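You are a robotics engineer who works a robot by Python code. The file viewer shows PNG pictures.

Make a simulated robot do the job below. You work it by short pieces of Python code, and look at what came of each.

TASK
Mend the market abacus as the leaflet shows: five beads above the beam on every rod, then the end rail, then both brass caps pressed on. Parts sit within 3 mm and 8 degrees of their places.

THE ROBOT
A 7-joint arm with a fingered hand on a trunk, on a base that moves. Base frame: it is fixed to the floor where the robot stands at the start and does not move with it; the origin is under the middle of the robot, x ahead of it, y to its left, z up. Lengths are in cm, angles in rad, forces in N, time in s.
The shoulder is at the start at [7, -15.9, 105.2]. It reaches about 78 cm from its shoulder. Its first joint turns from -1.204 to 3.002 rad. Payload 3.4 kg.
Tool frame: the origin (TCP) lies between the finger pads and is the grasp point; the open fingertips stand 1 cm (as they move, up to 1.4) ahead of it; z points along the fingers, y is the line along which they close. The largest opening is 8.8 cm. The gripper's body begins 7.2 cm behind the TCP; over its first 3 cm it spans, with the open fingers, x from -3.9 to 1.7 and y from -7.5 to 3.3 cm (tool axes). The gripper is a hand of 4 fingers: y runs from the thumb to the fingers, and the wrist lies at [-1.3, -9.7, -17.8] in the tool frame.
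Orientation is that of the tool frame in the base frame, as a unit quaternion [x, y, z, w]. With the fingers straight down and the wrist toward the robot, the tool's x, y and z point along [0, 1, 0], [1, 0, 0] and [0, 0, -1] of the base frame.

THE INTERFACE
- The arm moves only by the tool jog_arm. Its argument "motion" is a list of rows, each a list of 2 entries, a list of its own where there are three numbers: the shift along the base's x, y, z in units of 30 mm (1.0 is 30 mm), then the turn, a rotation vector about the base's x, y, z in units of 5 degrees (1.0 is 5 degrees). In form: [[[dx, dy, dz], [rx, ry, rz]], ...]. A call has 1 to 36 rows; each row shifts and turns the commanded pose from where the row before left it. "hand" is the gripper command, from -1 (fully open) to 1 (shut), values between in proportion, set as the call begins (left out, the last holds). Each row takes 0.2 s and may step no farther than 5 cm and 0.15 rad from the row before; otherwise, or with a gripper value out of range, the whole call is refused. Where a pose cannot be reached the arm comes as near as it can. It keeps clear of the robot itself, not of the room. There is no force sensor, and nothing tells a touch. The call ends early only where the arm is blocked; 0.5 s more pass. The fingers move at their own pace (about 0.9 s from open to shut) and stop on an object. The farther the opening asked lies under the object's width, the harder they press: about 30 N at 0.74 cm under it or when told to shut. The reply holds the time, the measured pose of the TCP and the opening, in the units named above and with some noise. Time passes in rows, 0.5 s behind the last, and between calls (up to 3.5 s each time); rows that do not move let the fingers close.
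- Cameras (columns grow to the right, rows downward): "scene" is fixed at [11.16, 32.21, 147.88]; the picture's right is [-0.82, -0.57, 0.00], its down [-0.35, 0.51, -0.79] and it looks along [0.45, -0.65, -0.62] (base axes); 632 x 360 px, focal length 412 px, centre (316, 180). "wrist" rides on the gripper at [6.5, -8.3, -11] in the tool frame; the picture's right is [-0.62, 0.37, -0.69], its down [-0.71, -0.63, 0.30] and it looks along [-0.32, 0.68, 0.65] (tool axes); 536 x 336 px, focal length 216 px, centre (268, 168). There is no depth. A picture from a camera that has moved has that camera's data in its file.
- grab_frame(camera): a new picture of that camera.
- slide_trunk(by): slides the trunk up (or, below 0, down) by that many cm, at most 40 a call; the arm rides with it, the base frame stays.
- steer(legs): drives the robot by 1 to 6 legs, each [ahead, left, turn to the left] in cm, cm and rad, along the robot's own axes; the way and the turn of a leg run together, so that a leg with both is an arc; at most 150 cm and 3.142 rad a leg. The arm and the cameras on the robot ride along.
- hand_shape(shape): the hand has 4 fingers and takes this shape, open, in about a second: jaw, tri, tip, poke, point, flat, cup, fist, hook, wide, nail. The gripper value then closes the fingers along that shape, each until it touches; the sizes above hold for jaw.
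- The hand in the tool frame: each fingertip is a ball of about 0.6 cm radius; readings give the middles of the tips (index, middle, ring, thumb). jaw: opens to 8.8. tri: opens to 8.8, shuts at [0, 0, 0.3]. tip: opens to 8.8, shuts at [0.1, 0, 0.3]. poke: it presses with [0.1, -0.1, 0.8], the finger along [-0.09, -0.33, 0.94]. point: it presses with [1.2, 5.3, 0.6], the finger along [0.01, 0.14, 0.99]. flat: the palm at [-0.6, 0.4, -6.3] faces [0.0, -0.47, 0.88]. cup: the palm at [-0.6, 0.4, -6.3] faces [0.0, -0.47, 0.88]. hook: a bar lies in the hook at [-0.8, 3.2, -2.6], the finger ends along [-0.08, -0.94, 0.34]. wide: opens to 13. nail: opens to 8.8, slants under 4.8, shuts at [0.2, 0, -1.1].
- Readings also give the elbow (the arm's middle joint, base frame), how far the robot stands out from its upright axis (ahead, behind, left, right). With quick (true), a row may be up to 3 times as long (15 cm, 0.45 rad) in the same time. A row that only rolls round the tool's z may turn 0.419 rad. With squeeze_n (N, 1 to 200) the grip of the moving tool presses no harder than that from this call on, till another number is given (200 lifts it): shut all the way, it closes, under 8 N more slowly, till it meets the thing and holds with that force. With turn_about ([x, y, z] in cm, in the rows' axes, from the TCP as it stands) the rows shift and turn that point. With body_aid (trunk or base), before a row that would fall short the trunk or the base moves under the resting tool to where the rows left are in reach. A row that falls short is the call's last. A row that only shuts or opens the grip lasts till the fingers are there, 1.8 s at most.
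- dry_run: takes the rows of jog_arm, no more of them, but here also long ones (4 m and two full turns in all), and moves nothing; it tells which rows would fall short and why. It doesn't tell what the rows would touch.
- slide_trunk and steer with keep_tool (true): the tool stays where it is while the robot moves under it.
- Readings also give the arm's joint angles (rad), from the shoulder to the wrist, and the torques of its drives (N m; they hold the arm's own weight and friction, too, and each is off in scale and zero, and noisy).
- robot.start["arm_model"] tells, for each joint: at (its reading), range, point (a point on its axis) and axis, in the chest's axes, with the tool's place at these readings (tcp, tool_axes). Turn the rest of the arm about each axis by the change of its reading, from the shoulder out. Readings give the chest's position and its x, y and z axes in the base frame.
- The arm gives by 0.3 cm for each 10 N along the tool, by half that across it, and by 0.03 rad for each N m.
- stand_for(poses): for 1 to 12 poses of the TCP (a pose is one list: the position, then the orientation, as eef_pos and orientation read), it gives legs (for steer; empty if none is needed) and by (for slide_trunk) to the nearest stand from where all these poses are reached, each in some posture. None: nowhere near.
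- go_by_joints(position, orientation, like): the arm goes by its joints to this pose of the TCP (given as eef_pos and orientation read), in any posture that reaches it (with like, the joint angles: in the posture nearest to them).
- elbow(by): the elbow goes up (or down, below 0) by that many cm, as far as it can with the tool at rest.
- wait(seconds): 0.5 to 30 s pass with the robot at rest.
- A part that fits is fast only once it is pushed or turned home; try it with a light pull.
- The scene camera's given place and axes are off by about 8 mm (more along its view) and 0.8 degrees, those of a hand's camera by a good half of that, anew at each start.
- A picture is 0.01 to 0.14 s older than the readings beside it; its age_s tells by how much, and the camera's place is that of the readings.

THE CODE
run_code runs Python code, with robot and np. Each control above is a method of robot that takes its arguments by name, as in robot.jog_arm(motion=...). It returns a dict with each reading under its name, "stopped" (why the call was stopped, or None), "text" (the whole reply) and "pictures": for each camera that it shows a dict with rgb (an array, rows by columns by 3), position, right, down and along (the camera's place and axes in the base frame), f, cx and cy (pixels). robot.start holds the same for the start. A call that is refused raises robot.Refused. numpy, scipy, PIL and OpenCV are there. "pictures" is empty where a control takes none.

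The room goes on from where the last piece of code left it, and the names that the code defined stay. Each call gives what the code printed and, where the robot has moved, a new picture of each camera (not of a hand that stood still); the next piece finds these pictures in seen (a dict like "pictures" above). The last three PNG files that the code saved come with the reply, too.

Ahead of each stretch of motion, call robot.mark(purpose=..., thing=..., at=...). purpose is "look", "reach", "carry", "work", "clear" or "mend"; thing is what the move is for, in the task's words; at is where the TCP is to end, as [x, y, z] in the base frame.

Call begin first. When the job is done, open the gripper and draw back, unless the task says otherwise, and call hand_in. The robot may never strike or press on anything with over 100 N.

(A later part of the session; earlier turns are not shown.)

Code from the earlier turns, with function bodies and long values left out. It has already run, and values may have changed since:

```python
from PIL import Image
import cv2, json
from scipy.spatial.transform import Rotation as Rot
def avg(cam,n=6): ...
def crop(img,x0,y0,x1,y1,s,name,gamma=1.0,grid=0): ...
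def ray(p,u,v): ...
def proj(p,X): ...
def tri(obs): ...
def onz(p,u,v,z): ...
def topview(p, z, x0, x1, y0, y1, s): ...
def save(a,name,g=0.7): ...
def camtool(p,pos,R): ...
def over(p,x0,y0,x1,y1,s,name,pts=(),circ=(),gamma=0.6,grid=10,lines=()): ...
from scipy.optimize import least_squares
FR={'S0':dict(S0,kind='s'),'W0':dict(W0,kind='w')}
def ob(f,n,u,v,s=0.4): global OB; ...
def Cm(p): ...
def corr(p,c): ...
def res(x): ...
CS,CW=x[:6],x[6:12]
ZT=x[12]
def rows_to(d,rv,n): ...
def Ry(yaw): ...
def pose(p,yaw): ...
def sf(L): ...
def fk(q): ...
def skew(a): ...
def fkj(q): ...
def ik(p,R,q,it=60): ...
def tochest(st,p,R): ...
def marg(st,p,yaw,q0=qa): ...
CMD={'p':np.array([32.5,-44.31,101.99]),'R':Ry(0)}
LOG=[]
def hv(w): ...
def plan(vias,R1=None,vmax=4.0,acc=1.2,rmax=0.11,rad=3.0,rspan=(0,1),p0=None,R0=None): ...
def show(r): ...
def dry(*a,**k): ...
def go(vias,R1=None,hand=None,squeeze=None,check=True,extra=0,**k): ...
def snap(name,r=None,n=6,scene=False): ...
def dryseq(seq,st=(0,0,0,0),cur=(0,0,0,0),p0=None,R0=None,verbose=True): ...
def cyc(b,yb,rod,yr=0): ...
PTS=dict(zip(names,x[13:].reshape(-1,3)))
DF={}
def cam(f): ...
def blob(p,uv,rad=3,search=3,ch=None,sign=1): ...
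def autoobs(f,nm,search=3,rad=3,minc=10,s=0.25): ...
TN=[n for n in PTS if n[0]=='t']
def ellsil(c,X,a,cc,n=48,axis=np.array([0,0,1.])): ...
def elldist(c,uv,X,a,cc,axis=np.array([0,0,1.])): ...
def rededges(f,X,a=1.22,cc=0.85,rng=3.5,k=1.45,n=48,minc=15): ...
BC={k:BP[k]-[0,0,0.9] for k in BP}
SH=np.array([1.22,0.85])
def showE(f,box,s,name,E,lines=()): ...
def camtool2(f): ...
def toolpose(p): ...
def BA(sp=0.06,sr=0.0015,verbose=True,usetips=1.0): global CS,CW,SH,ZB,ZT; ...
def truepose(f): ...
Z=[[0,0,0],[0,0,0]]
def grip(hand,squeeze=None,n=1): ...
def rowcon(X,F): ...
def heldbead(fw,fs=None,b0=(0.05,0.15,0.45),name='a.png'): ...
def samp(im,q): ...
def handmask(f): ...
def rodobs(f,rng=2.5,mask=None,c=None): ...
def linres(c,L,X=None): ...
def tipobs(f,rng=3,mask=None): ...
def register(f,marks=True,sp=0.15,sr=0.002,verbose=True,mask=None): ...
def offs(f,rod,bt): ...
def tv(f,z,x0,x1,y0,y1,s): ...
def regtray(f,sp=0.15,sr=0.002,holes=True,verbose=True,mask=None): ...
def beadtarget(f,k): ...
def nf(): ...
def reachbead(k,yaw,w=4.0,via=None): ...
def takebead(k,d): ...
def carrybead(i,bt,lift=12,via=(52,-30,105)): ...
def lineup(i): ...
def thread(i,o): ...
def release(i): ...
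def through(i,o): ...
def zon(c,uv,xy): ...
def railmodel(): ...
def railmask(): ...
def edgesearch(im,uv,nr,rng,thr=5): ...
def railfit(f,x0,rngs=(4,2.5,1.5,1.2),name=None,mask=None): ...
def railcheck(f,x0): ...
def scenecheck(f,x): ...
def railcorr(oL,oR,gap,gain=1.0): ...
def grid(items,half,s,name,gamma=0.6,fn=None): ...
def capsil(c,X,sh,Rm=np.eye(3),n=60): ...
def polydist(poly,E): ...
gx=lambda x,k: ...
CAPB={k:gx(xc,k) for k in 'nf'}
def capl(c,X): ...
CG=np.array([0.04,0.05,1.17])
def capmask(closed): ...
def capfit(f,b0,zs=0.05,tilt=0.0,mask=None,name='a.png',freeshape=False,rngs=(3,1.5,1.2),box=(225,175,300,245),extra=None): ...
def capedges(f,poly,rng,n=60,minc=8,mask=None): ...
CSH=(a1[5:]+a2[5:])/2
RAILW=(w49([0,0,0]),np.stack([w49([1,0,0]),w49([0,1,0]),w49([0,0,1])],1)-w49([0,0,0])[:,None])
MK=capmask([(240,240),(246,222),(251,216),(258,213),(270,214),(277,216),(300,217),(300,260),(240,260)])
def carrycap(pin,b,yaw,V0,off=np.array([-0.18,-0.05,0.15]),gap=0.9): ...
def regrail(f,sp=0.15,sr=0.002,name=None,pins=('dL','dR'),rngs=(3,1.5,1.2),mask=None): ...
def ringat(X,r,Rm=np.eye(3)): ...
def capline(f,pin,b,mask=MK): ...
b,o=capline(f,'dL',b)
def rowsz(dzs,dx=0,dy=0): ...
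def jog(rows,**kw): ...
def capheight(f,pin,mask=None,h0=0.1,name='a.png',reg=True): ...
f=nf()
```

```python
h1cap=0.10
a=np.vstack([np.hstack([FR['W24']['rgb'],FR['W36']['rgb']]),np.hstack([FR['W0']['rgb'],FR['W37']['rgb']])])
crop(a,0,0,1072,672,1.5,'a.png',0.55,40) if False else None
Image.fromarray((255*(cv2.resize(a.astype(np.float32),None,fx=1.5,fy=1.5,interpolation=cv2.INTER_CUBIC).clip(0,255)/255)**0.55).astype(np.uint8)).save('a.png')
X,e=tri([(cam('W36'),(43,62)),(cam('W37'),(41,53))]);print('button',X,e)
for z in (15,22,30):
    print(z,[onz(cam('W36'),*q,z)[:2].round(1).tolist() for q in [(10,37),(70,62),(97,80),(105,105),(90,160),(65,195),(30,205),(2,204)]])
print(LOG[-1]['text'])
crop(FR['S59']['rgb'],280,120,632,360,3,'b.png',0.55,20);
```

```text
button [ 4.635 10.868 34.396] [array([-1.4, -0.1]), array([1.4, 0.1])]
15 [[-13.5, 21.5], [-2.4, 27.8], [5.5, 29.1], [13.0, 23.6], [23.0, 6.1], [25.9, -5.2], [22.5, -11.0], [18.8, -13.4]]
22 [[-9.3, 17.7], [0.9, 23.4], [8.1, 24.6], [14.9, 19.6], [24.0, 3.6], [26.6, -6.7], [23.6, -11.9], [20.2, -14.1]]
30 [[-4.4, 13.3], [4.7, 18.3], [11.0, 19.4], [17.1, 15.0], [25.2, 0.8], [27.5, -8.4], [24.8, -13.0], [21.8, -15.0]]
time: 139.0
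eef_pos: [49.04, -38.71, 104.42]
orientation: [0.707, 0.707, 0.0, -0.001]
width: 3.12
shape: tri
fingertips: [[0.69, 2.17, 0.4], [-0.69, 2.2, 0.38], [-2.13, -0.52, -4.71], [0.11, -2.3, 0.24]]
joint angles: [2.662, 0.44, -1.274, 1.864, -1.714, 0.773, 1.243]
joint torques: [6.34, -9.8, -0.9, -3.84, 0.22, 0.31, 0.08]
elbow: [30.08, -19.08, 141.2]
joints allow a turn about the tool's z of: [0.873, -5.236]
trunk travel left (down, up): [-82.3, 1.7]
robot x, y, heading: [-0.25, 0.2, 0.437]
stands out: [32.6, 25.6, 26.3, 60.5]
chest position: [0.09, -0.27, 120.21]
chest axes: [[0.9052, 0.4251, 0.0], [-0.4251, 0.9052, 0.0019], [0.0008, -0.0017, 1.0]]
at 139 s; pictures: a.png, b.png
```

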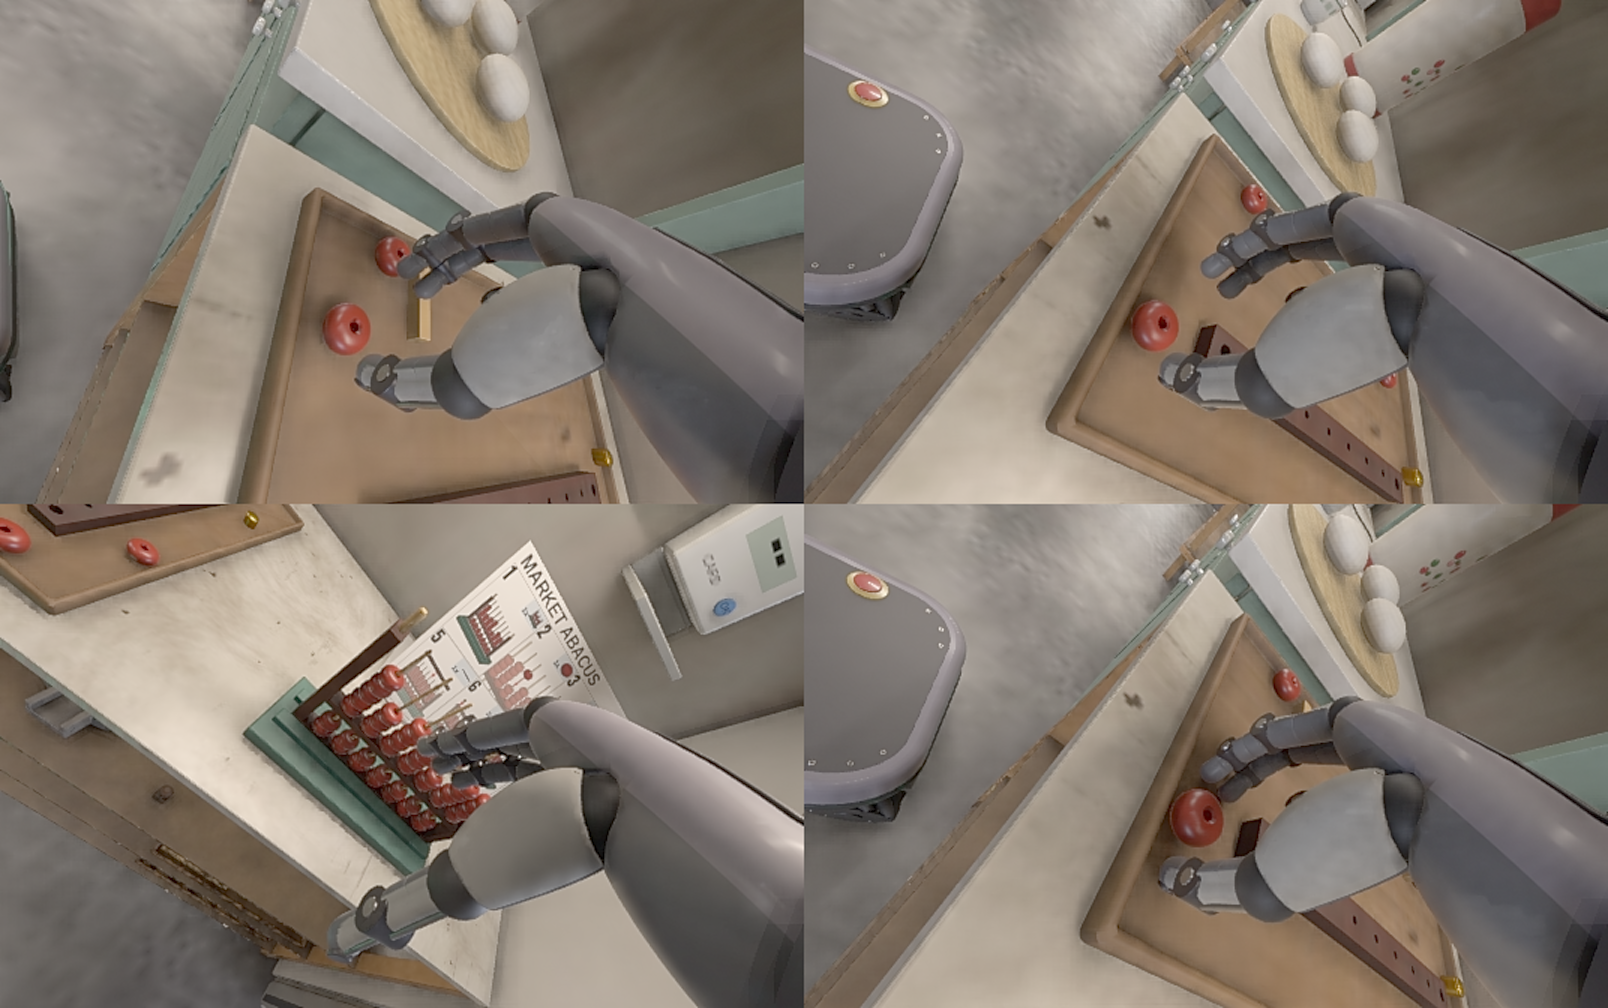

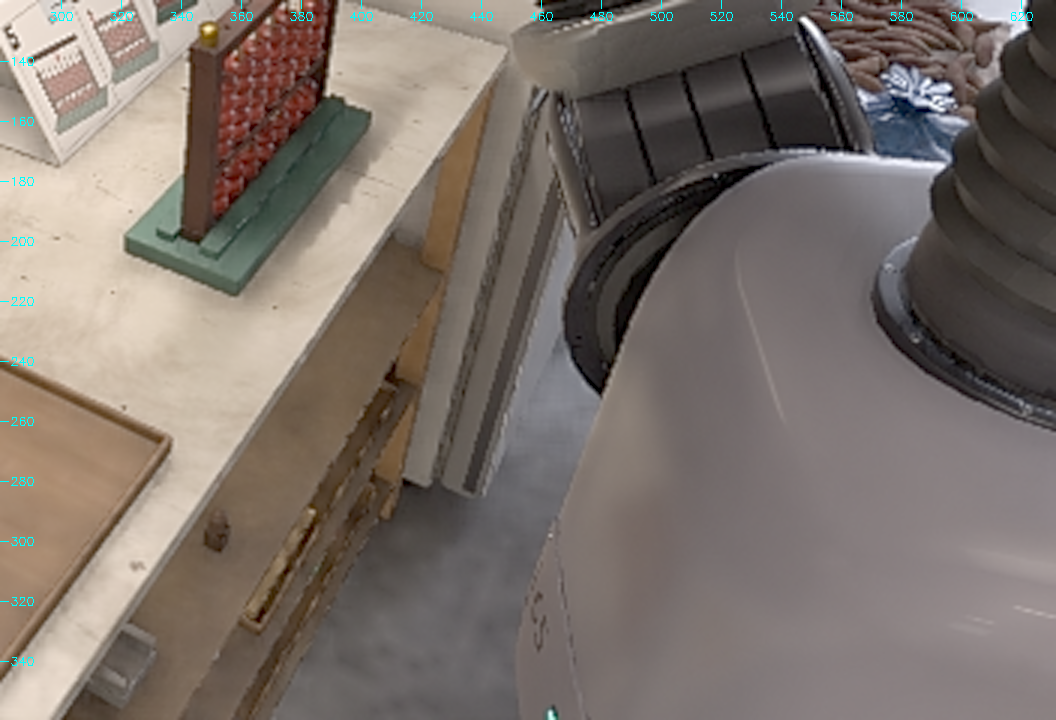

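```python
cur=(0.09,-0.2,25.16,14.95)
def lean(yaw,a): return Rot.from_rotvec(np.radians(a)*np.array([0,-1,0])).as_matrix()@Ry(yaw)
def capseq(yc,yp,via):
    g=CAPB['f']-Ry(yc)@CG;T=PTS['dR']
    return [(g+[-3,1,7],yc),(g+[0,0,3],yc),(g,yc),(g+[0,0,4],yc),(g+[-4,-3,14],yc-5),((via[0]+6,via[1]+12,101),(2*yc+yp)/3),((via[0],via[1],105),(yc+2*yp)/3),((T[0]+3,T[1]+10,105.5),yp+8),(T+[0,0,4.5],yp),(T+[0,0,-0.5],yp)]
for st in [(7.5,-26,90,0),(8.5,-26,90,0),(8.5,-26,90,-5),(8.5,-22,90,-3),(8.5,-30,90,-3),(7,-22,80,-3),(6,-18,70,-5),(5.5,-15,60,-7)]:
    for yc in (100,104):
        for yp in (0,-30):
            print(st,yc,yp,dryseq(capseq(yc,yp,(60,-36)),st,cur)[:135])
```

```text
(7.5, -26, 90, 0) 100 0 would fall short: row 8, 9, 10 (row 8: joint 1, 3 at its end ; short by 16.7 cm and 0.419 rad; another posture of the arm reaches the l
(7.5, -26, 90, 0) 100 -30 would fall short: row 8, 9, 10 (row 8: joint 1, 3 at its end ; short by 12.4 cm and 0.419 rad; another posture of the arm reaches the l
(7.5, -26, 90, 0) 104 0 would fall short: row 8, 9, 10 (row 8: joint 1, 3 at its end ; short by 16.9 cm and 0.436 rad; another posture of the arm reaches the l
(7.5, -26, 90, 0) 104 -30 would fall short: row 8, 9, 10 (row 8: joint 1, 3 at its end ; short by 12.6 cm and 0.454 rad; another posture of the arm reaches the l
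(8.5, -26, 90, 0) 100 0 would fall short: row 8, 9, 10 (row 8: joint 1, 3 at its end ; short by 16.8 cm and 0.419 rad; another posture of the arm reaches the l
(8.5, -26, 90, 0) 100 -30 would fall short: row 8, 9, 10 (row 8: joint 1, 3 at its end ; short by 12.7 cm and 0.436 rad; another posture of the arm reaches the l
(8.5, -26, 90, 0) 104 0 would fall short: row 8, 9, 10 (row 8: joint 1, 3 at its end ; short by 17.1 cm and 0.454 rad; another posture of the arm reaches the l
(8.5, -26, 90, 0) 104 -30 would fall short: row 8, 9, 10 (row 8: joint 1, 3 at its end ; short by 12.9 cm and 0.454 rad; another posture of the arm reaches the l
(8.5, -26, 90, -5) 100 0 would fall short: row 8, 9, 10 (row 8: joint 1, 3 at its end ; short by 17.9 cm and 0.436 rad; another posture of the arm reaches the l
(8.5, -26, 90, -5) 100 -30 would fall short: row 8, 9, 10 (row 8: joint 1, 3 at its end ; short by 13.2 cm and 0.454 rad; another posture of the arm reaches the l
(8.5, -26, 90, -5) 104 0 would fall short: row 7, 8, 9, 10 (row 7: joint 1, 3 at its end ; short by 0.7 cm and 0.017 rad; another posture of the arm reaches the
(8.5, -26, 90, -5) 104 -30 would fall short: row 8, 9, 10 (row 8: joint 1, 3 at its end ; short by 13.6 cm and 0.489 rad; another posture of the arm reaches the l
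(8.5, -22, 90, -3) 100 0 would fall short: row 7, 8, 9, 10 (row 7: joint 1, 3 at its end ; short by 6.4 cm and 0.262 rad; another posture of the arm reaches the
(8.5, -22, 90, -3) 100 -30 would fall short: row 7, 8, 9, 10 (row 7: joint 1, 3 at its end ; short by 2.2 cm and 0.105 rad; another posture of the arm reaches the
(8.5, -22, 90, -3) 104 0 would fall short: row 7, 8, 9, 10 (row 7: joint 1, 3 at its end ; short by 6.6 cm and 0.279 rad; another posture of the arm reaches the
(8.5, -22, 90, -3) 104 -30 would fall short: row 7, 8, 9, 10 (row 7: joint 1, 3 at its end ; short by 2.6 cm and 0.122 rad; another posture of the arm reaches the
(8.5, -30, 90, -3) 100 0 would fall short: row 8, 9, 10 (row 8: joint 1, 3 at its end ; short by 12.2 cm and 0.314 rad; another posture of the arm reaches the l
(8.5, -30, 90, -3) 100 -30 would fall short: row 8, 9, 10 (row 8: joint 1, 3 at its end ; short by 6.8 cm and 0.227 rad; another posture of the arm reaches the la
(8.5, -30, 90, -3) 104 0 would fall short: row 8, 9, 10 (row 8: joint 1, 3 at its end ; short by 12.5 cm and 0.314 rad; another posture of the arm reaches the l
(8.5, -30, 90, -3) 104 -30 would fall short: row 8, 9, 10 (row 8: joint 1, 3 at its end ; short by 6.9 cm and 0.244 rad; another posture of the arm reaches the la
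(7, -22, 80, -3) 100 0 would fall short: row 8, 9, 10 (row 8: joint 1, 3 at its end ; short by 12.5 cm and 0.314 rad; another posture of the arm reaches the l
(7, -22, 80, -3) 100 -30 would fall short: row 8, 9, 10 (row 8: joint 1, 3 at its end ; short by 7.2 cm and 0.244 rad; another posture of the arm reaches the la
(7, -22, 80, -3) 104 0 would fall short: row 8, 9, 10 (row 8: joint 1, 3 at its end ; short by 12.6 cm and 0.332 rad; another posture of the arm reaches the l
(7, -22, 80, -3) 104 -30 would fall short: row 8, 9, 10 (row 8: joint 1, 3 at its end ; short by 7.3 cm and 0.244 rad; another posture of the arm reaches the la
(6, -18, 70, -5) 100 0 would fall short: row 8, 9, 10 (row 8: joint 1, 3 at its end ; short by 7.9 cm and 0.192 rad; another posture of the arm reaches the la
(6, -18, 70, -5) 100 -30 would fall short: row 8, 9, 10 (row 8: joint 1, 3 at its end ; short by 1.8 cm and 0.052 rad; another posture of the arm reaches the la
(6, -18, 70, -5) 104 0 would fall short: row 8, 9, 10 (row 8: joint 1, 3 at its end ; short by 7.8 cm and 0.209 rad; another posture of the arm reaches the la
(6, -18, 70, -5) 104 -30 would fall short: row 8, 9, 10 (row 8: joint 1, 3 at its end ; short by 1.8 cm and 0.052 rad; another posture of the arm reaches the la
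(5.5, -15, 60, -7) 100 0 would fall short: row 8, 9, 10 (row 8: joint 1, 3 at its end ; short by 2.4 cm and 0.052 rad; another posture of the arm reaches the la
(5.5, -15, 60, -7) 100 -30 would fall short: row 9, 10 (row 9: joint 1, 3 at its end ; short by 6.6 cm and 0.087 rad; another posture of the arm reaches the last 
(5.5, -15, 60, -7) 104 0 would fall short: row 8, 9, 10 (row 8: joint 1, 3 at its end ; short by 2.2 cm and 0.052 rad; another posture of the arm reaches the la
(5.5, -15, 60, -7) 104 -30 would fall short: row 9, 10 (row 9: joint 1, 3 at its end ; short by 6.6 cm and 0.087 rad; another posture of the arm reaches the last
at 139 s; pictures: scene, wrist
```

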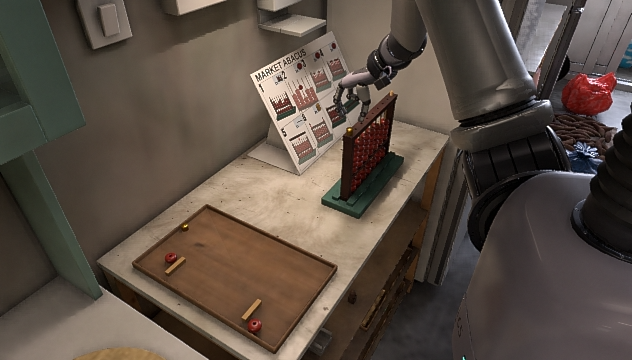

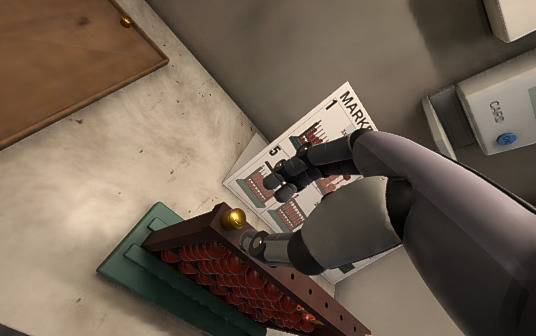

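```python
def dry2(seq,cur):
    p=CMD['p'];R=CMD['R'];Rc=Rot.from_euler('z',cur[2],degrees=True).as_matrix();rows=[]
    for P_,yaw,st in seq:
        pc,Rr=tochest(st,P_,Ry(yaw));pw=Rc@pc+[cur[0],cur[1],105.19+cur[3]];Rw=Rc@Rr
        rows.append([[float(a) for a in (pw-p)/3],[float(a) for a in np.degrees(Rot.from_matrix(Rw@R.T).as_rotvec())/5]]);p,R=pw,Rw
    return robot.dry_run(motion=rows)['text'].split('\nfingertips')[0].replace('(1 is at the shoulder)','')
def capseq2(yc,yp,s1,t2):
    g=CAPB['f']-Ry(yc)@CG;T=PTS['dR'];s2=s1[:3]+(t2,);up=t2-s1[3];top=g+[-3,-1,4+up]
    return [(g+[-5,0,8],yc-8,s1),(g+[0,0,3],yc,s1),(g,yc,s1),(g+[0,0,2],yc,s1),(g+[-3,-1,4],yc,s1),((68,-22,max(104,top[2])),yc*0.75+yp*0.25,s2),((61,-36,105.5),(yc+yp)/2,s2),((T[0]+4,T[1]+11,105.5),yc*0.2+yp*0.8,s2),(T+[0,0,4.5],yp,s2),(T+[0,0,-0.5],yp,s2)]
for s1 in [(5.5,-15,60,-7),(5,-15,60,-5),(5.5,-20,60,-5),(5.5,-18,55,-5),(5.5,-14,50,-7),(5.5,-22,65,-4)]:
    for t2 in (8,15):
        for yp in (0,):
            q,err,_=ik(*tochest(s1,CAPB['f']-Ry(103)@CG,Ry(103)),np.array([1.7,0.5,-0.3,1.0,-2,1,0.6]))
            print(s1,t2,yp,'elbow',round(q[3],2),round(err,2),dry2(capseq2(103,yp,s1,t2),cur)[:125])
```

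```text
(5.5, -15, 60, -7) 8 0 elbow 0.6 0.0 would fall short: row 9 (row 9: joint 3, 6 at its end ; short by 7.0 cm and 0.209 rad; another posture of the arm reaches the
(5.5, -15, 60, -7) 15 0 elbow 0.6 0.0 every row is in reach
(5, -15, 60, -5) 8 0 elbow 0.49 0.0 would fall short: row 9 (row 9: joint 3, 6 at its end ; short by 6.0 cm and 0.175 rad; another posture of the arm reaches the
(5, -15, 60, -5) 15 0 elbow 0.49 0.0 every row is in reach
(5.5, -20, 60, -5) 8 0 elbow 0.58 0.0 every row is in reach
(5.5, -20, 60, -5) 15 0 elbow 0.58 0.0 every row is in reach
(5.5, -18, 55, -5) 8 0 elbow 0.54 0.0 every row is in reach
(5.5, -18, 55, -5) 15 0 elbow 0.54 0.0 every row is in reach
(5.5, -14, 50, -7) 8 0 elbow 0.49 0.0 every row is in reach
(5.5, -14, 50, -7) 15 0 elbow 0.49 0.0 every row is in reach
(5.5, -22, 65, -4) 8 0 elbow 0.58 0.0 every row is in reach
(5.5, -22, 65, -4) 15 0 elbow 0.58 0.0 every row is in reach
at 139 s; pictures: scene, wrist
```

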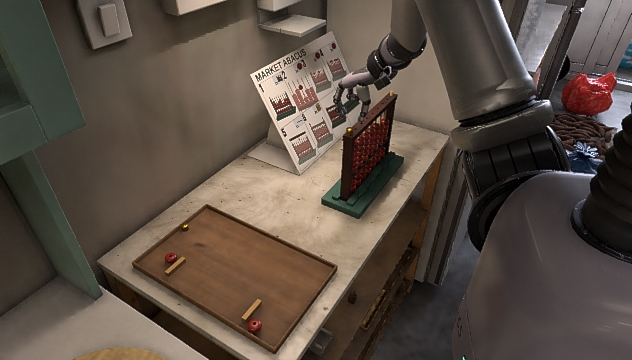

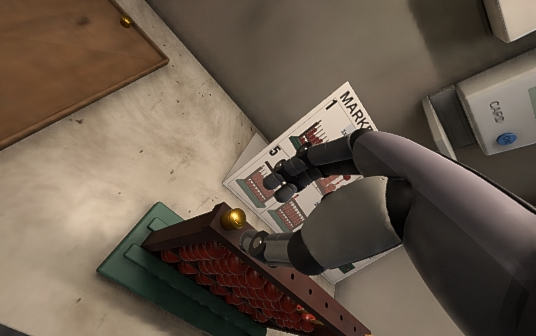

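```python
Rb=Rot.from_euler('z',-25.16,degrees=True).as_matrix()
for z in (4,8,12): print('wheel',z,[(Rb@onz(cam('W36'),*q,z))[:2].round(1).tolist() for q in [(60,213),(70,195),(40,212),(20,210)]])
for z in (16,20,24): print('body',z,[(Rb@onz(cam('W36'),*q,z))[:2].round(1).tolist() for q in [(10,37),(70,62),(97,80),(105,105),(90,160),(80,180),(65,195),(30,205),(2,204)]])
print('leg foot',onz(cam('S0'),409,293,0),onz(cam('S0'),404,290,0))
for z in (5,15,25,35): print('lowest shelf edge',z,onz(cam('S0'),372,358,z),onz(cam('S0'),405,296,z),onz(cam('W0'),0,128,z),onz(cam('W0'),205,302,z))
print('top edge',onz(cam('S0'),305,355,ZT),onz(cam('S0'),380,238,ZT),onz(cam('S0'),448,135,ZT))
crop(FR['W0']['rgb'],0,80,260,336,4,'a.png',0.45,20);crop(FR['W36']['rgb'],0,20,200,336,3,'b.png',0.45,20);
```

```text
wheel 4 [[21.6, -18.7], [22.2, -12.9], [17.4, -19.0], [13.5, -19.1]]
wheel 8 [[21.6, -19.3], [22.2, -13.8], [17.6, -19.7], [13.8, -19.8]]
wheel 12 [[21.6, -20.0], [22.2, -14.8], [17.8, -20.4], [14.2, -20.5]]
body 16 [[-2.8, 24.5], [9.8, 25.4], [17.4, 23.3], [21.8, 15.2], [23.4, -4.7], [23.0, -11.2], [21.2, -16.0], [15.8, -19.7], [11.4, -20.3]]
body 20 [[-1.5, 21.4], [10.4, 22.3], [17.6, 20.3], [21.8, 12.7], [23.3, -6.2], [22.9, -12.4], [21.2, -16.9], [16.1, -20.5], [12.0, -21.0]]
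body 24 [[-0.2, 18.4], [11.1, 19.2], [17.9, 17.3], [21.8, 10.1], [23.2, -7.7], [22.9, -13.5], [21.3, -17.9], [16.4, -21.2], [12.5, -21.7]]
leg foot [ 39.003 -84.599   0.   ] [ 41.46  -84.834   0.   ]
lowest shelf edge 5 [ 37.443 -46.424   5.   ] [ 38.818 -78.31    5.   ] [50.568  5.282  5.   ] [ 44.014 -97.572   5.   ]
lowest shelf edge 15 [ 35.604 -40.95   15.   ] [ 36.882 -70.598  15.   ] [48.129  1.269 15.   ] [ 42.187 -91.976  15.   ]
lowest shelf edge 25 [ 33.765 -35.476  25.   ] [ 34.946 -62.885  25.   ] [45.69  -2.743 25.   ] [ 40.36 -86.38  25.  ]
lowest shelf edge 35 [ 31.926 -30.003  35.   ] [ 33.01  -55.173  35.   ] [43.25  -6.756 35.   ] [ 38.533 -80.784  35.   ]
top edge [34.127 -0.194 78.054] [ 36.317 -33.745  78.054] [ 39.304 -87.941  78.054]
at 139 s; pictures: a.png, b.png
```

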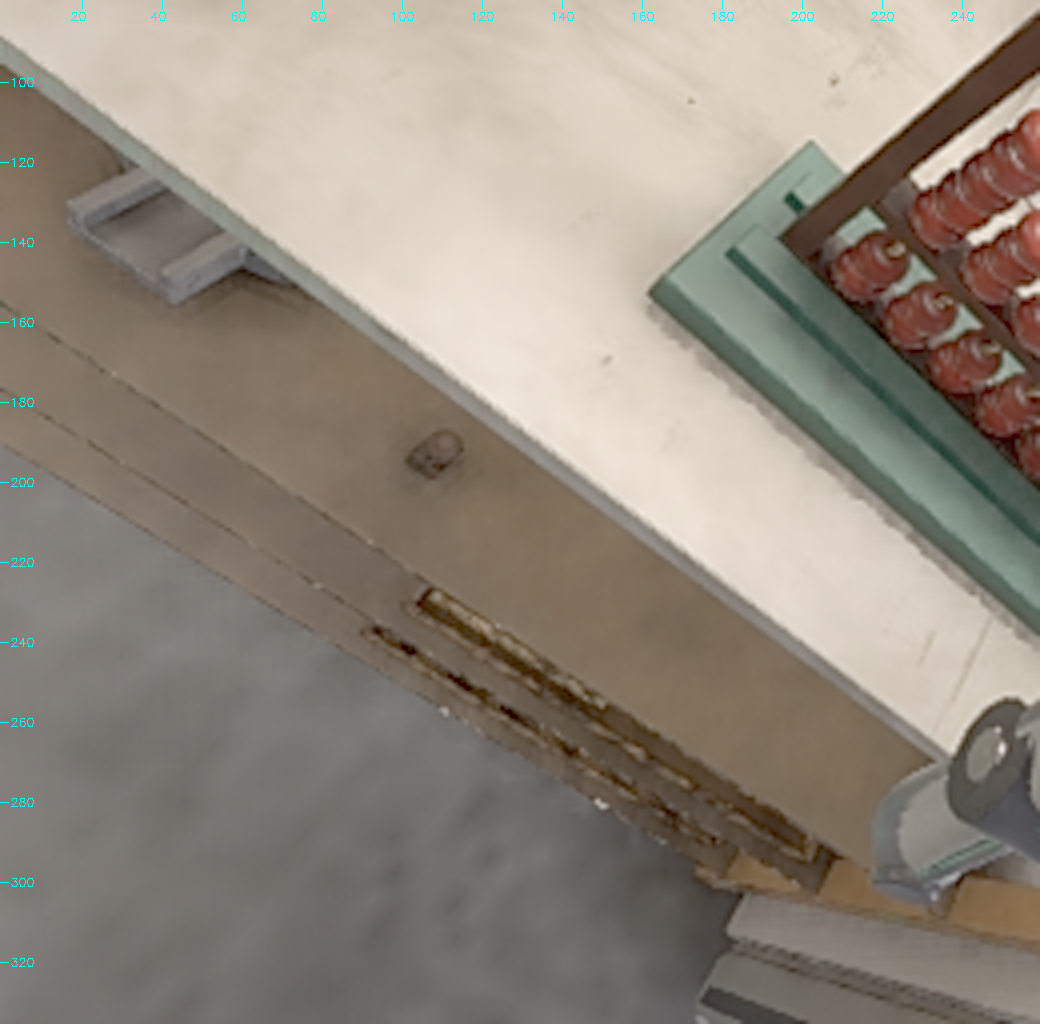

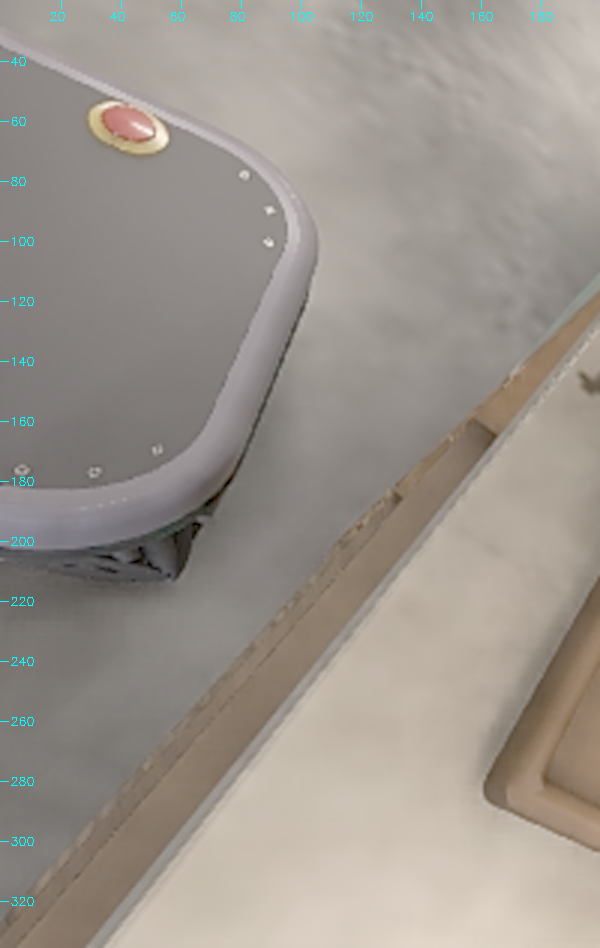

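```python
for s1 in [(5.5,-24,70,-4),(6,-24,72,-4),(6,-27,75,-4),(5.5,-26,75,-5),(6.5,-29,80,-4)]:
    th=np.radians(s1[2]);cx=s1[0]+21.6*np.cos(th)+19.3*np.sin(th);cy=s1[1]+21.6*np.sin(th)-19.3*np.cos(th)
    for t2 in (15,):
        for yp in (0,-15):
            q,err,_=ik(*tochest(s1,CAPB['f']-Ry(103)@CG,Ry(103)),np.array([1.7,0.5,-0.3,1.0,-2,1,0.6]))
            print(s1,t2,yp,'gap',round(34.13-0.062*cy-cx,1),'elbow',round(q[3],2),round(err,2),dry2(capseq2(103,yp,s1,t2),cur)[:125])
```

```text
(5.5, -24, 70, -4) 15 0 gap 3.7 elbow 0.57 0.0 every row is in reach
(5.5, -24, 70, -4) 15 -15 gap 3.7 elbow 0.57 0.0 every row is in reach
(6, -24, 72, -4) 15 0 gap 3.7 elbow 0.65 0.0 every row is in reach
(6, -24, 72, -4) 15 -15 gap 3.7 elbow 0.65 0.0 every row is in reach
(6, -27, 75, -4) 15 0 gap 4.6 elbow 0.61 0.0 every row is in reach
(6, -27, 75, -4) 15 -15 gap 4.6 elbow 0.61 0.0 every row is in reach
(5.5, -26, 75, -5) 15 0 gap 5.0 elbow 0.54 0.0 every row is in reach
(5.5, -26, 75, -5) 15 -15 gap 5.0 elbow 0.54 0.0 every row is in reach
(6.5, -29, 80, -4) 15 0 gap 5.6 elbow 0.63 0.0 every row is in reach
(6.5, -29, 80, -4) 15 -15 gap 5.6 elbow 0.63 0.0 every row is in reach
at 139 s; pictures: scene, wrist
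```

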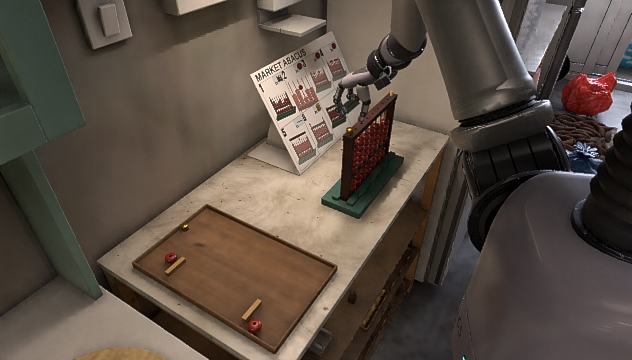

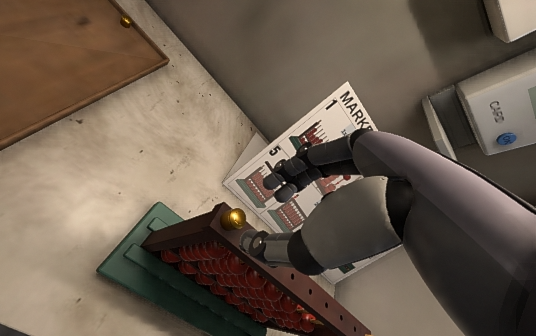

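```python
bx,by,th0=LOG[-1]['robot x, y, heading'];tgt=np.array([6.0,-27.0]);dth=np.radians(75)-th0
Vm=lambda a:np.array([[np.sin(a),-(1-np.cos(a))],[1-np.cos(a),np.sin(a)]])/a
R2=lambda a:np.array([[np.cos(a),-np.sin(a)],[np.sin(a),np.cos(a)]])
leg=np.linalg.solve(R2(th0)@Vm(dth),tgt-[bx,by]);print(leg,dth)
hrel=R2(-th0)@(CMD['p'][:2]-[bx,by])
for s_ in np.linspace(0.1,1,10):
    b_=np.array([bx,by])+R2(th0)@Vm(dth*s_)@leg*s_;c_=b_+R2(th0+dth*s_)@[21.6,-19.3];print(b_.round(1),'gap',round(34.13-0.062*c_[1]-c_[0],1),'hand',(b_+R2(th0+dth*s_)@hrel).round(1))
gF=CAPB['f']-Ry(103)@CG
robot.mark(purpose='reach',thing='brass cap',at=[float(a) for a in gF])
r=robot.steer(legs=[[float(leg[0]),float(leg[1]),float(dth)]]);LOG.append(r);print(r['text'])
CMD['p']=np.array(r['eef_pos']);CMD['R']=Rot.from_quat(r['orientation']).as_matrix()
f=nf();snap(f,scene=True)
over(cam(f),0,0,536,336,2,'a.png',pts=[PTS[n] for n in TN]+[CAPB['f'],BC['H'],BC['D']],gamma=0.6);
```

```text
[-17.372 -22.987] 0.8719969389957472
[-0.7 -2.6] gap 7.0 hand [ 51.9 -37.1]
[-1.  -5.5] gap 6.9 hand [ 54.4 -35.3]
[-0.9 -8.4] gap 6.7 hand [ 56.9 -33.2]
[ -0.7 -11.3] gap 6.5 hand [ 59.1 -31. ]
[ -0.1 -14.1] gap 6.2 hand [ 61.1 -28.5]
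[  0.6 -16.9] gap 5.9 hand [ 62.9 -25.9]
[  1.6 -19.6] gap 5.6 hand [ 64.4 -23.1]
[  2.9 -22.2] gap 5.3 hand [ 65.7 -20.3]
[  4.3 -24.7] gap 5.0 hand [ 66.8 -17.3]
[  6. -27.] gap 4.6 hand [ 67.6 -14.2]
time: 142.0
eef_pos: [67.35, -15.55, 104.39]
orientation: [0.348, 0.938, 0.0, -0.001]
width: 3.12
shape: tri
fingertips: [[0.69, 2.17, 0.4], [-0.69, 2.2, 0.38], [-2.13, -0.52, -4.71], [0.11, -2.3, 0.24]]
joint angles: [2.66, 0.44, -1.274, 1.864, -1.716, 0.773, 1.243]
joint torques: [6.85, -9.72, -0.58, -3.23, 0.39, 0.2, 0.01]
elbow: [40.21, -17.17, 141.26]
trunk travel left (down, up): [-82.4, 1.6]
robot x, y, heading: [5.95, -27.47, 1.298]
stands out: [32.6, 25.6, 26.0, 60.6]
chest position: [6.22, -27.61, 120.15]
chest axes: [[0.2679, 0.9634, 0.0001], [-0.9634, 0.2679, 0.0022], [0.0021, -0.0007, 1.0]]
W60 cam in tool [  6.676  -8.188 -11.052] vs cmd [  6.676  -8.188 -11.052]
at 142 s; pictures: scene, wrist, a.png
```

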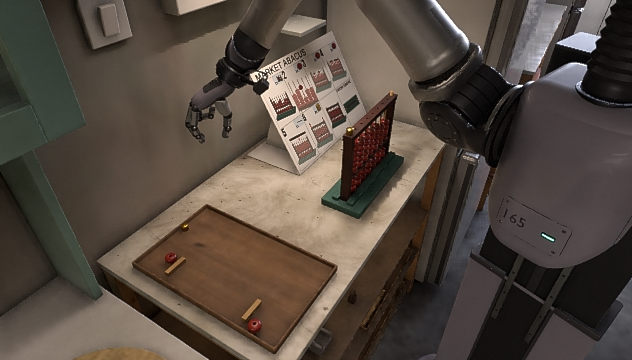

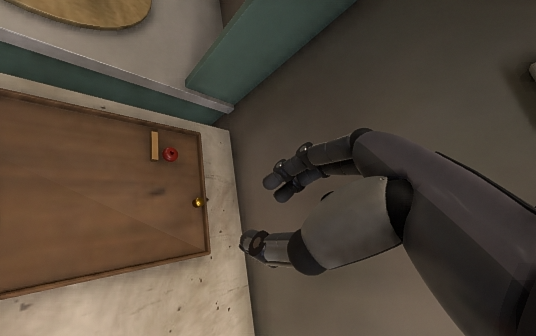

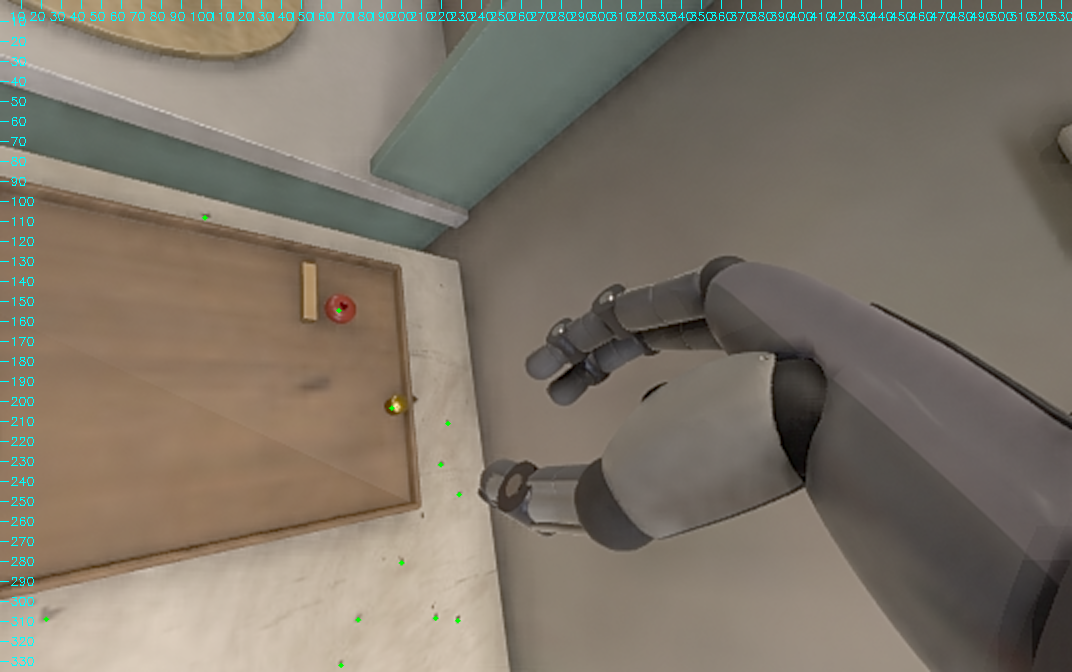

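```python
r=robot.slide_trunk(by=-19);LOG.append(r);print(r['eef_pos'],r['chest position'],r['stopped'])
CMD['p']=np.array(r['eef_pos']);CMD['R']=Rot.from_quat(r['orientation']).as_matrix()
gF=CAPB['f']-Ry(103)@CG;h=gF+[0,0,2.6];V=[h+[-1.5,-0.5,2.2],h];k_=dict(R1=Ry(103),rad=3,rspan=(0,0.9),vmax=2.5,acc=0.8)
if dry(V+[gF],**k_) and dry(V,**k_):
    go(V,hand=hv(3.0),**k_);f=nf();snap(f,scene=True);regtray(f,holes=False)
    pt,Rt=truepose(f);print(pt,pt-CMD['p'],np.degrees(Rot.from_matrix(Rt@CMD['R'].T).as_rotvec()),Rt.T@(CAPB['f']-pt))
    zc=(pt[2]+LOG[-1]['eef_pos'][2])/2-CAPB['f'][2]
    x_,X,_=capfit(f,np.r_[(Rt.T@(CAPB['f']-pt))[:2],zc],zs=0.001,box=(205,175,295,255))
```

```text
[67.27, -15.56, 85.46] [6.16, -27.49, 101.09] None
13 rows: every row is in reach
13 rows: every row is in reach
t 148.1 pos [75.7, -9.7, 82.28] err [ 0.195 -0.069 -0.179] rot err deg [ 0.101  0.127 -0.143] w 2.95 stopped None
  tips [[0.67, 2.06, 0.44], [-0.72, 2.09, 0.29], [-2.13, -0.52, -4.71], [0.07, -2.2, 0.36]] q [2.14, 0.998, -0.855, 0.648, -2.145, 1.454, 1.206] tau [8.3, -7.69, 0.32, -4.32, 0.56, 0.23, 0.06] chest [6.21, -27.49, 101.09]
W61 cam in tool [  6.483  -8.07  -11.186] vs cmd [  6.309  -8.19  -11.001]
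W61 DF [-0.207 -0.13  -0.55 ] [ 0.026 -0.029 -0.01 ] beads {'H': (48, 0.13)} marks {'t13': [-0.0, -0.1]}
[75.586 -9.983 82.627] [ 0.081 -0.352  0.168] [ 0.142  0.02  -0.078] [0.041 0.402 3.939]
W61 cap in tool [0.113 0.163 3.764] tilt deg [-0.  0.] shape [0.775 1.288 0.315] n 46 rms 1.69 world [75.437 -9.841 78.863]
at 148 s; pictures: scene, wrist, a.png
```

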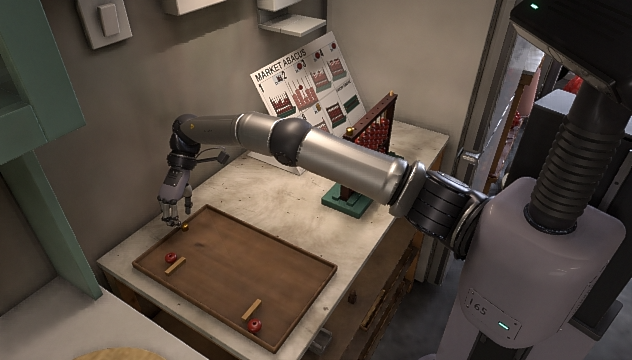

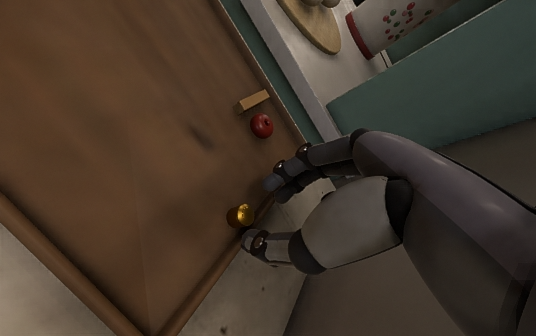

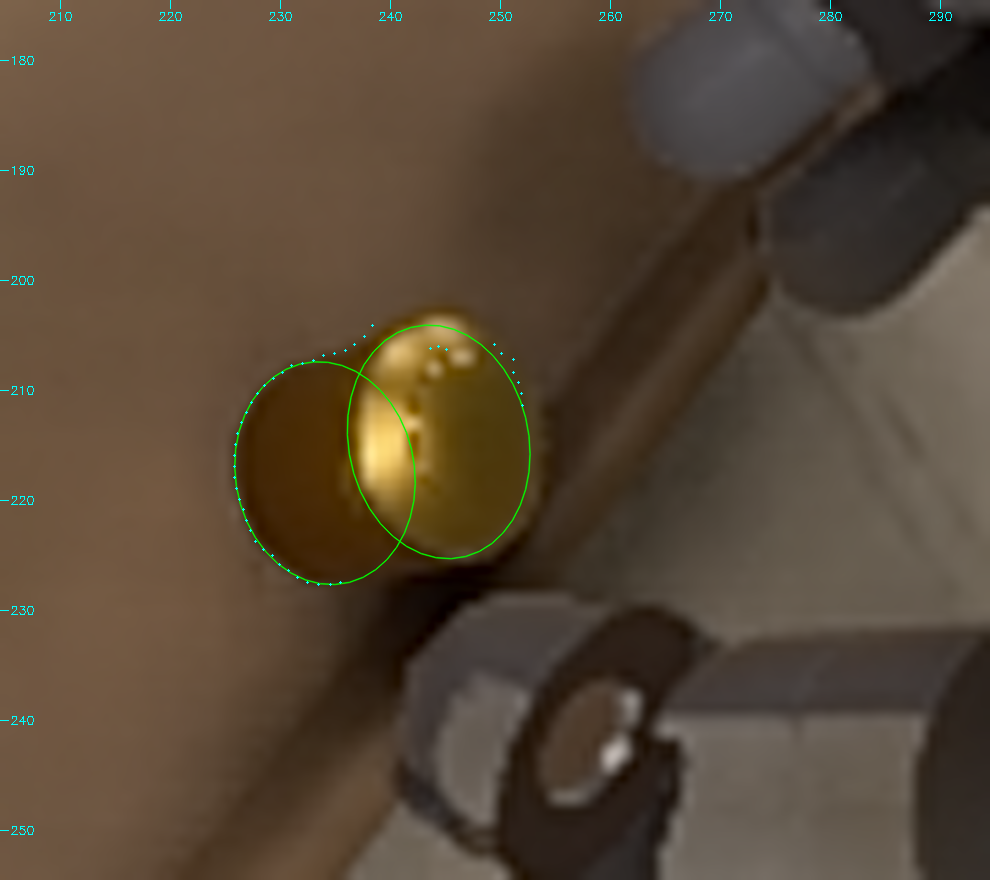

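```python
DF[f]=np.zeros(6)
PTS['t22']=onz(cam('W1'),225.3,153.9,ZT);PTS['t23']=onz(cam('W1'),234,161,ZT);PTS['t24']=onz(cam('W1'),226,169,ZT);PTS['t25']=onz(cam('W1'),225,181,ZT)
for n in ['t11','t12','t13','t22','t23','t24','t25']: print(n,PTS[n],proj(cam(f),PTS[n]))
over(cam(f),130,80,330,336,4,'a.png',pts=[PTS[n] for n in ['t10','t11','t12','t13','t22','t23','t24','t25']]+[np.array([68.485,-2.856,79.83])],lines=[ellsil(cam(f),BC['H'],*SH),ringat(CAPB['f'],CSH[0]),ringat(CAPB['f']+[0,0,CSH[1]],CSH[0])],gamma=0.5)
over(cam('W60'),170,180,260,320,7,'b.png',pts=[PTS[n] for n in ['t10','t11','t12','t13','t22','t23','t24','t25']],gamma=0.7);
```

```text
t11 [ 82.308 -17.671  78.054] [203.55  406.427]
t12 [ 80.494 -14.785  78.054] [219.198 330.337]
t13 [ 81.633 -10.928  78.054] [259.737 290.626]
t22 [ 80.393 -14.809  78.054] [218.056 329.598]
t23 [ 82.375 -17.65   78.054] [204.498 406.746]
t24 [ 78.29  -19.094  78.054] [133.68  389.367]
t25 [ 76.195 -22.176  78.054] [ 13.632 456.086]
at 148 s; pictures: a.png, b.png
```

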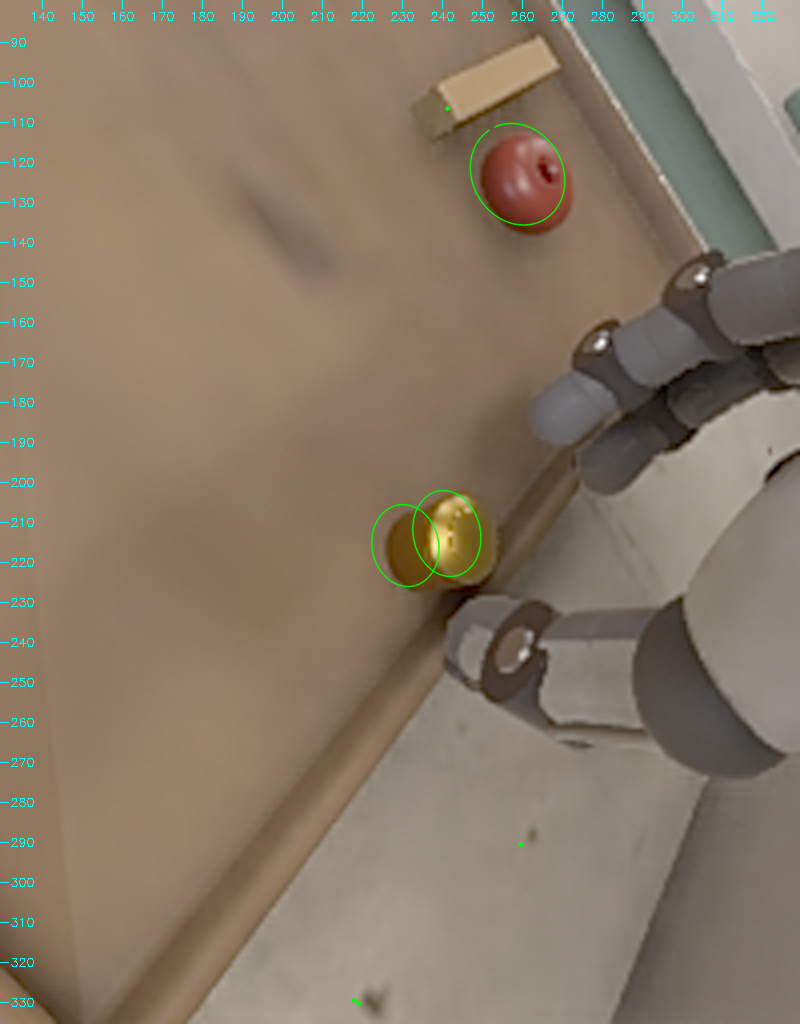

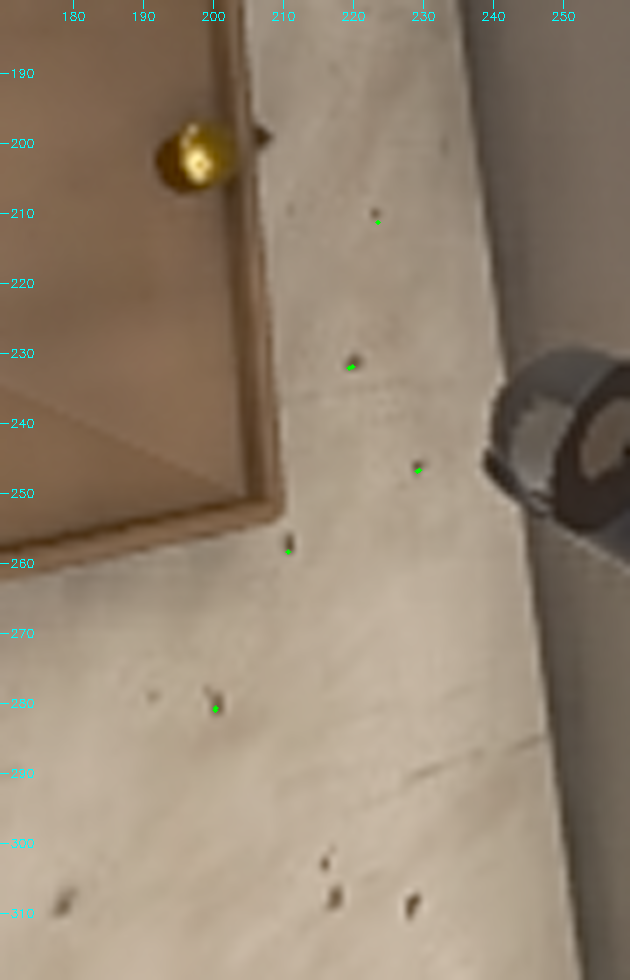

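```python
for n in ['t22','t23','t24','t25']: PTS.pop(n)
def regmarks(f_,names_,sp=0.15,sr=0.002,search=2):
    c=cam(f_);M={}
    for n in names_:
        q=proj(c,PTS[n])
        if (PTS[n]-c['position'])@c['along']<3 or not(6<q[0]<529 and 6<q[1]<329) or handmask(f_)[int(q[1]),int(q[0])]: continue
        b=blob(FR[f_],q,3,search)
        if b is not None and b[1]>8 and b[2]<0.25*b[1]: M[n]=b[0]
    return M
# W60 against the well-known marks
M=regmarks('W60',['t4','t6','t7','t8','t9','t10','t11','t17']);base=corr(FR['W60'],CW);eH=rededges('W60',BC['H'],*SH,rng=1.5)
s=least_squares(lambda d:np.concatenate([d[:3]/0.15,d[3:]/0.002]+[(proj(corr(base,d),PTS[n])-q)/0.3 for n,q in M.items()]+[elldist(corr(base,d),eH,BC['H'],*SH)/1.0]),np.zeros(6),x_scale=[.1]*3+[.002]*3);DF['W60']=s.x;print('W60',s.x,list(M))
for n in ('t12','t13'):
    obs=[]
    for f_ in ['W1','W60','W54','W55','W59','W27','W5','W14','W50','W51','W52']:
        m_=regmarks(f_,[n])
        if n in m_: obs.append((f_,m_[n]))
    pts_=np.array([onz(cam(f_),*q,ZT) for f_,q in obs]);print(n,PTS[n],[(f_,p_[:2].round(2).tolist()) for (f_,q),p_ in zip(obs,pts_)])
    s=least_squares(lambda a:np.concatenate([proj(cam(f_),np.r_[a,ZT])-q for f_,q in obs])/0.3,PTS[n][:2],loss='soft_l1');PTS[n]=np.r_[s.x,ZT];print(' ->',PTS[n])
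def regfar(f,withcap=True):
    base=corr(FR[f],CW);im=np.pad(FR[f]['rgb'],((0,8),(0,0),(0,0)),mode='edge')
    for it in range(3):
        c=cam(f);M={}
        for n in ('t12','t13'):
            b=blob({'rgb':im},proj(c,PTS[n]),3 if n=='t13' else 5,4 if it==0 else 1)
            if b is not None and b[1]>5: M[n]=b[0]
        eH=rededges(f,BC['H'],*SH,rng=4 if it==0 else 1.5,minc=8);eH=eH[[not handmask(f)[int(v),int(u)] for u,v in eH]] if len(eH) else eH
        eC=capedges(f,capsil(c,CAPB['f'],CSH),5 if it==0 else 1.5,n=60) if withcap else []
        def fn(d):
            c=corr(base,d);r=[d[:3]/0.12,d[3:]/0.002]+[(proj(c,PTS[n])-q)/0.6 for n,q in M.items()]
            if len(eH)>8: r.append(elldist(c,eH,BC['H'],*SH)/2.5)
            if len(eC)>8: r.append(polydist(capsil(c,CAPB['f'],CSH),eC)/3)
            return np.concatenate(r)
        s=least_squares(fn,DF.get(f,np.zeros(6)),x_scale=[.1]*3+[.002]*3);DF[f]=s.x
    c=cam(f);print(f,'DF',s.x[:3],np.degrees(s.x[3:]),{n:np.round(q-proj(c,PTS[n]),1).tolist() for n,q in M.items()},len(eH),len(eC));pt,Rt=truepose(f);print('tool',pt,'reading',FR[f]['r']['eef_pos'],'cap in tool',Rt.T@(CAPB['f']-pt))
    return pt,Rt
pt,Rt=regfar(f)
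over(cam(f),130,80,330,336,4,'a.png',pts=[PTS[n] for n in ['t12','t13']]+[np.array([68.485,-2.856,79.83])],lines=[ellsil(cam(f),BC['H'],*SH),ringat(CAPB['f'],CSH[0]),ringat(CAPB['f']+[0,0,CSH[1]],CSH[0])],gamma=0.5);
q=np.array(LOG[-1]['joint angles']);pc=fkj(q)[0];print('fk',np.array(LOG[-1]['chest position'])+np.array(LOG[-1]['chest axes']).T@pc)
for f_ in ['W52','W43','W31','W54']:
    r_=FR[f_]['r'];print(f_,'fk-true',np.array(r_['chest position'])+np.array(r_['chest axes']).T@fkj(np.array(r_['joint angles']))[0]-truepose(f_)[0],'reading-true',np.array(r_['eef_pos'])-truepose(f_)[0])
```

```text
W60 [-0.143  0.09   0.132 -0.001  0.001 -0.002] ['t4', 't6', 't8', 't9', 't10', 't11', 't17']
t12 [ 80.494 -14.785  78.054] [('W1', [80.47, -14.79]), ('W60', [80.48, -14.78]), ('W54', [80.5, -14.81]), ('W55', [80.53, -14.8]), ('W59', [80.52, -14.79]), ('W27', [80.48, -14.8]), ('W5', [80.45, -14.79]), ('W50', [80.46, -14.83]), ('W51', [80.51, -14.81]), ('W52', [80.48, -14.79])]
 -> [ 80.484 -14.801  78.054]
t13 [ 81.633 -10.928  78.054] [('W1', [81.62, -10.96]), ('W60', [81.55, -10.8]), ('W54', [81.59, -10.78]), ('W55', [81.53, -10.81]), ('W59', [81.56, -10.81]), ('W50', [81.49, -10.82]), ('W51', [81.49, -10.79]), ('W52', [81.49, -10.81])]
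 -> [ 81.528 -10.811  78.054]
W61 DF [-0.189 -0.143 -0.2  ] [ 0.039 -0.058  0.011] {'t12': [0.0, -0.0], 't13': [0.1, -0.5]} 48 33
tool [75.634 -9.712 82.41 ] reading [75.7, -9.7, 82.28] cap in tool [0.146 0.149 3.721]
fk [75.509 -9.583 82.461]
W52 fk-true [0.162 0.229 0.133] reading-true [ 0.14   0.055 -0.047]
W43 fk-true [ 0.106 -0.01   0.063] reading-true [ 0.025 -0.036  0.057]
W31 fk-true [-0.004  0.055  0.059] reading-true [ 0.095  0.041 -0.011]
W54 fk-true [-0.01   0.265  0.223] reading-true [0.12  0.019 0.004]
at 148 s; pictures: a.png
```

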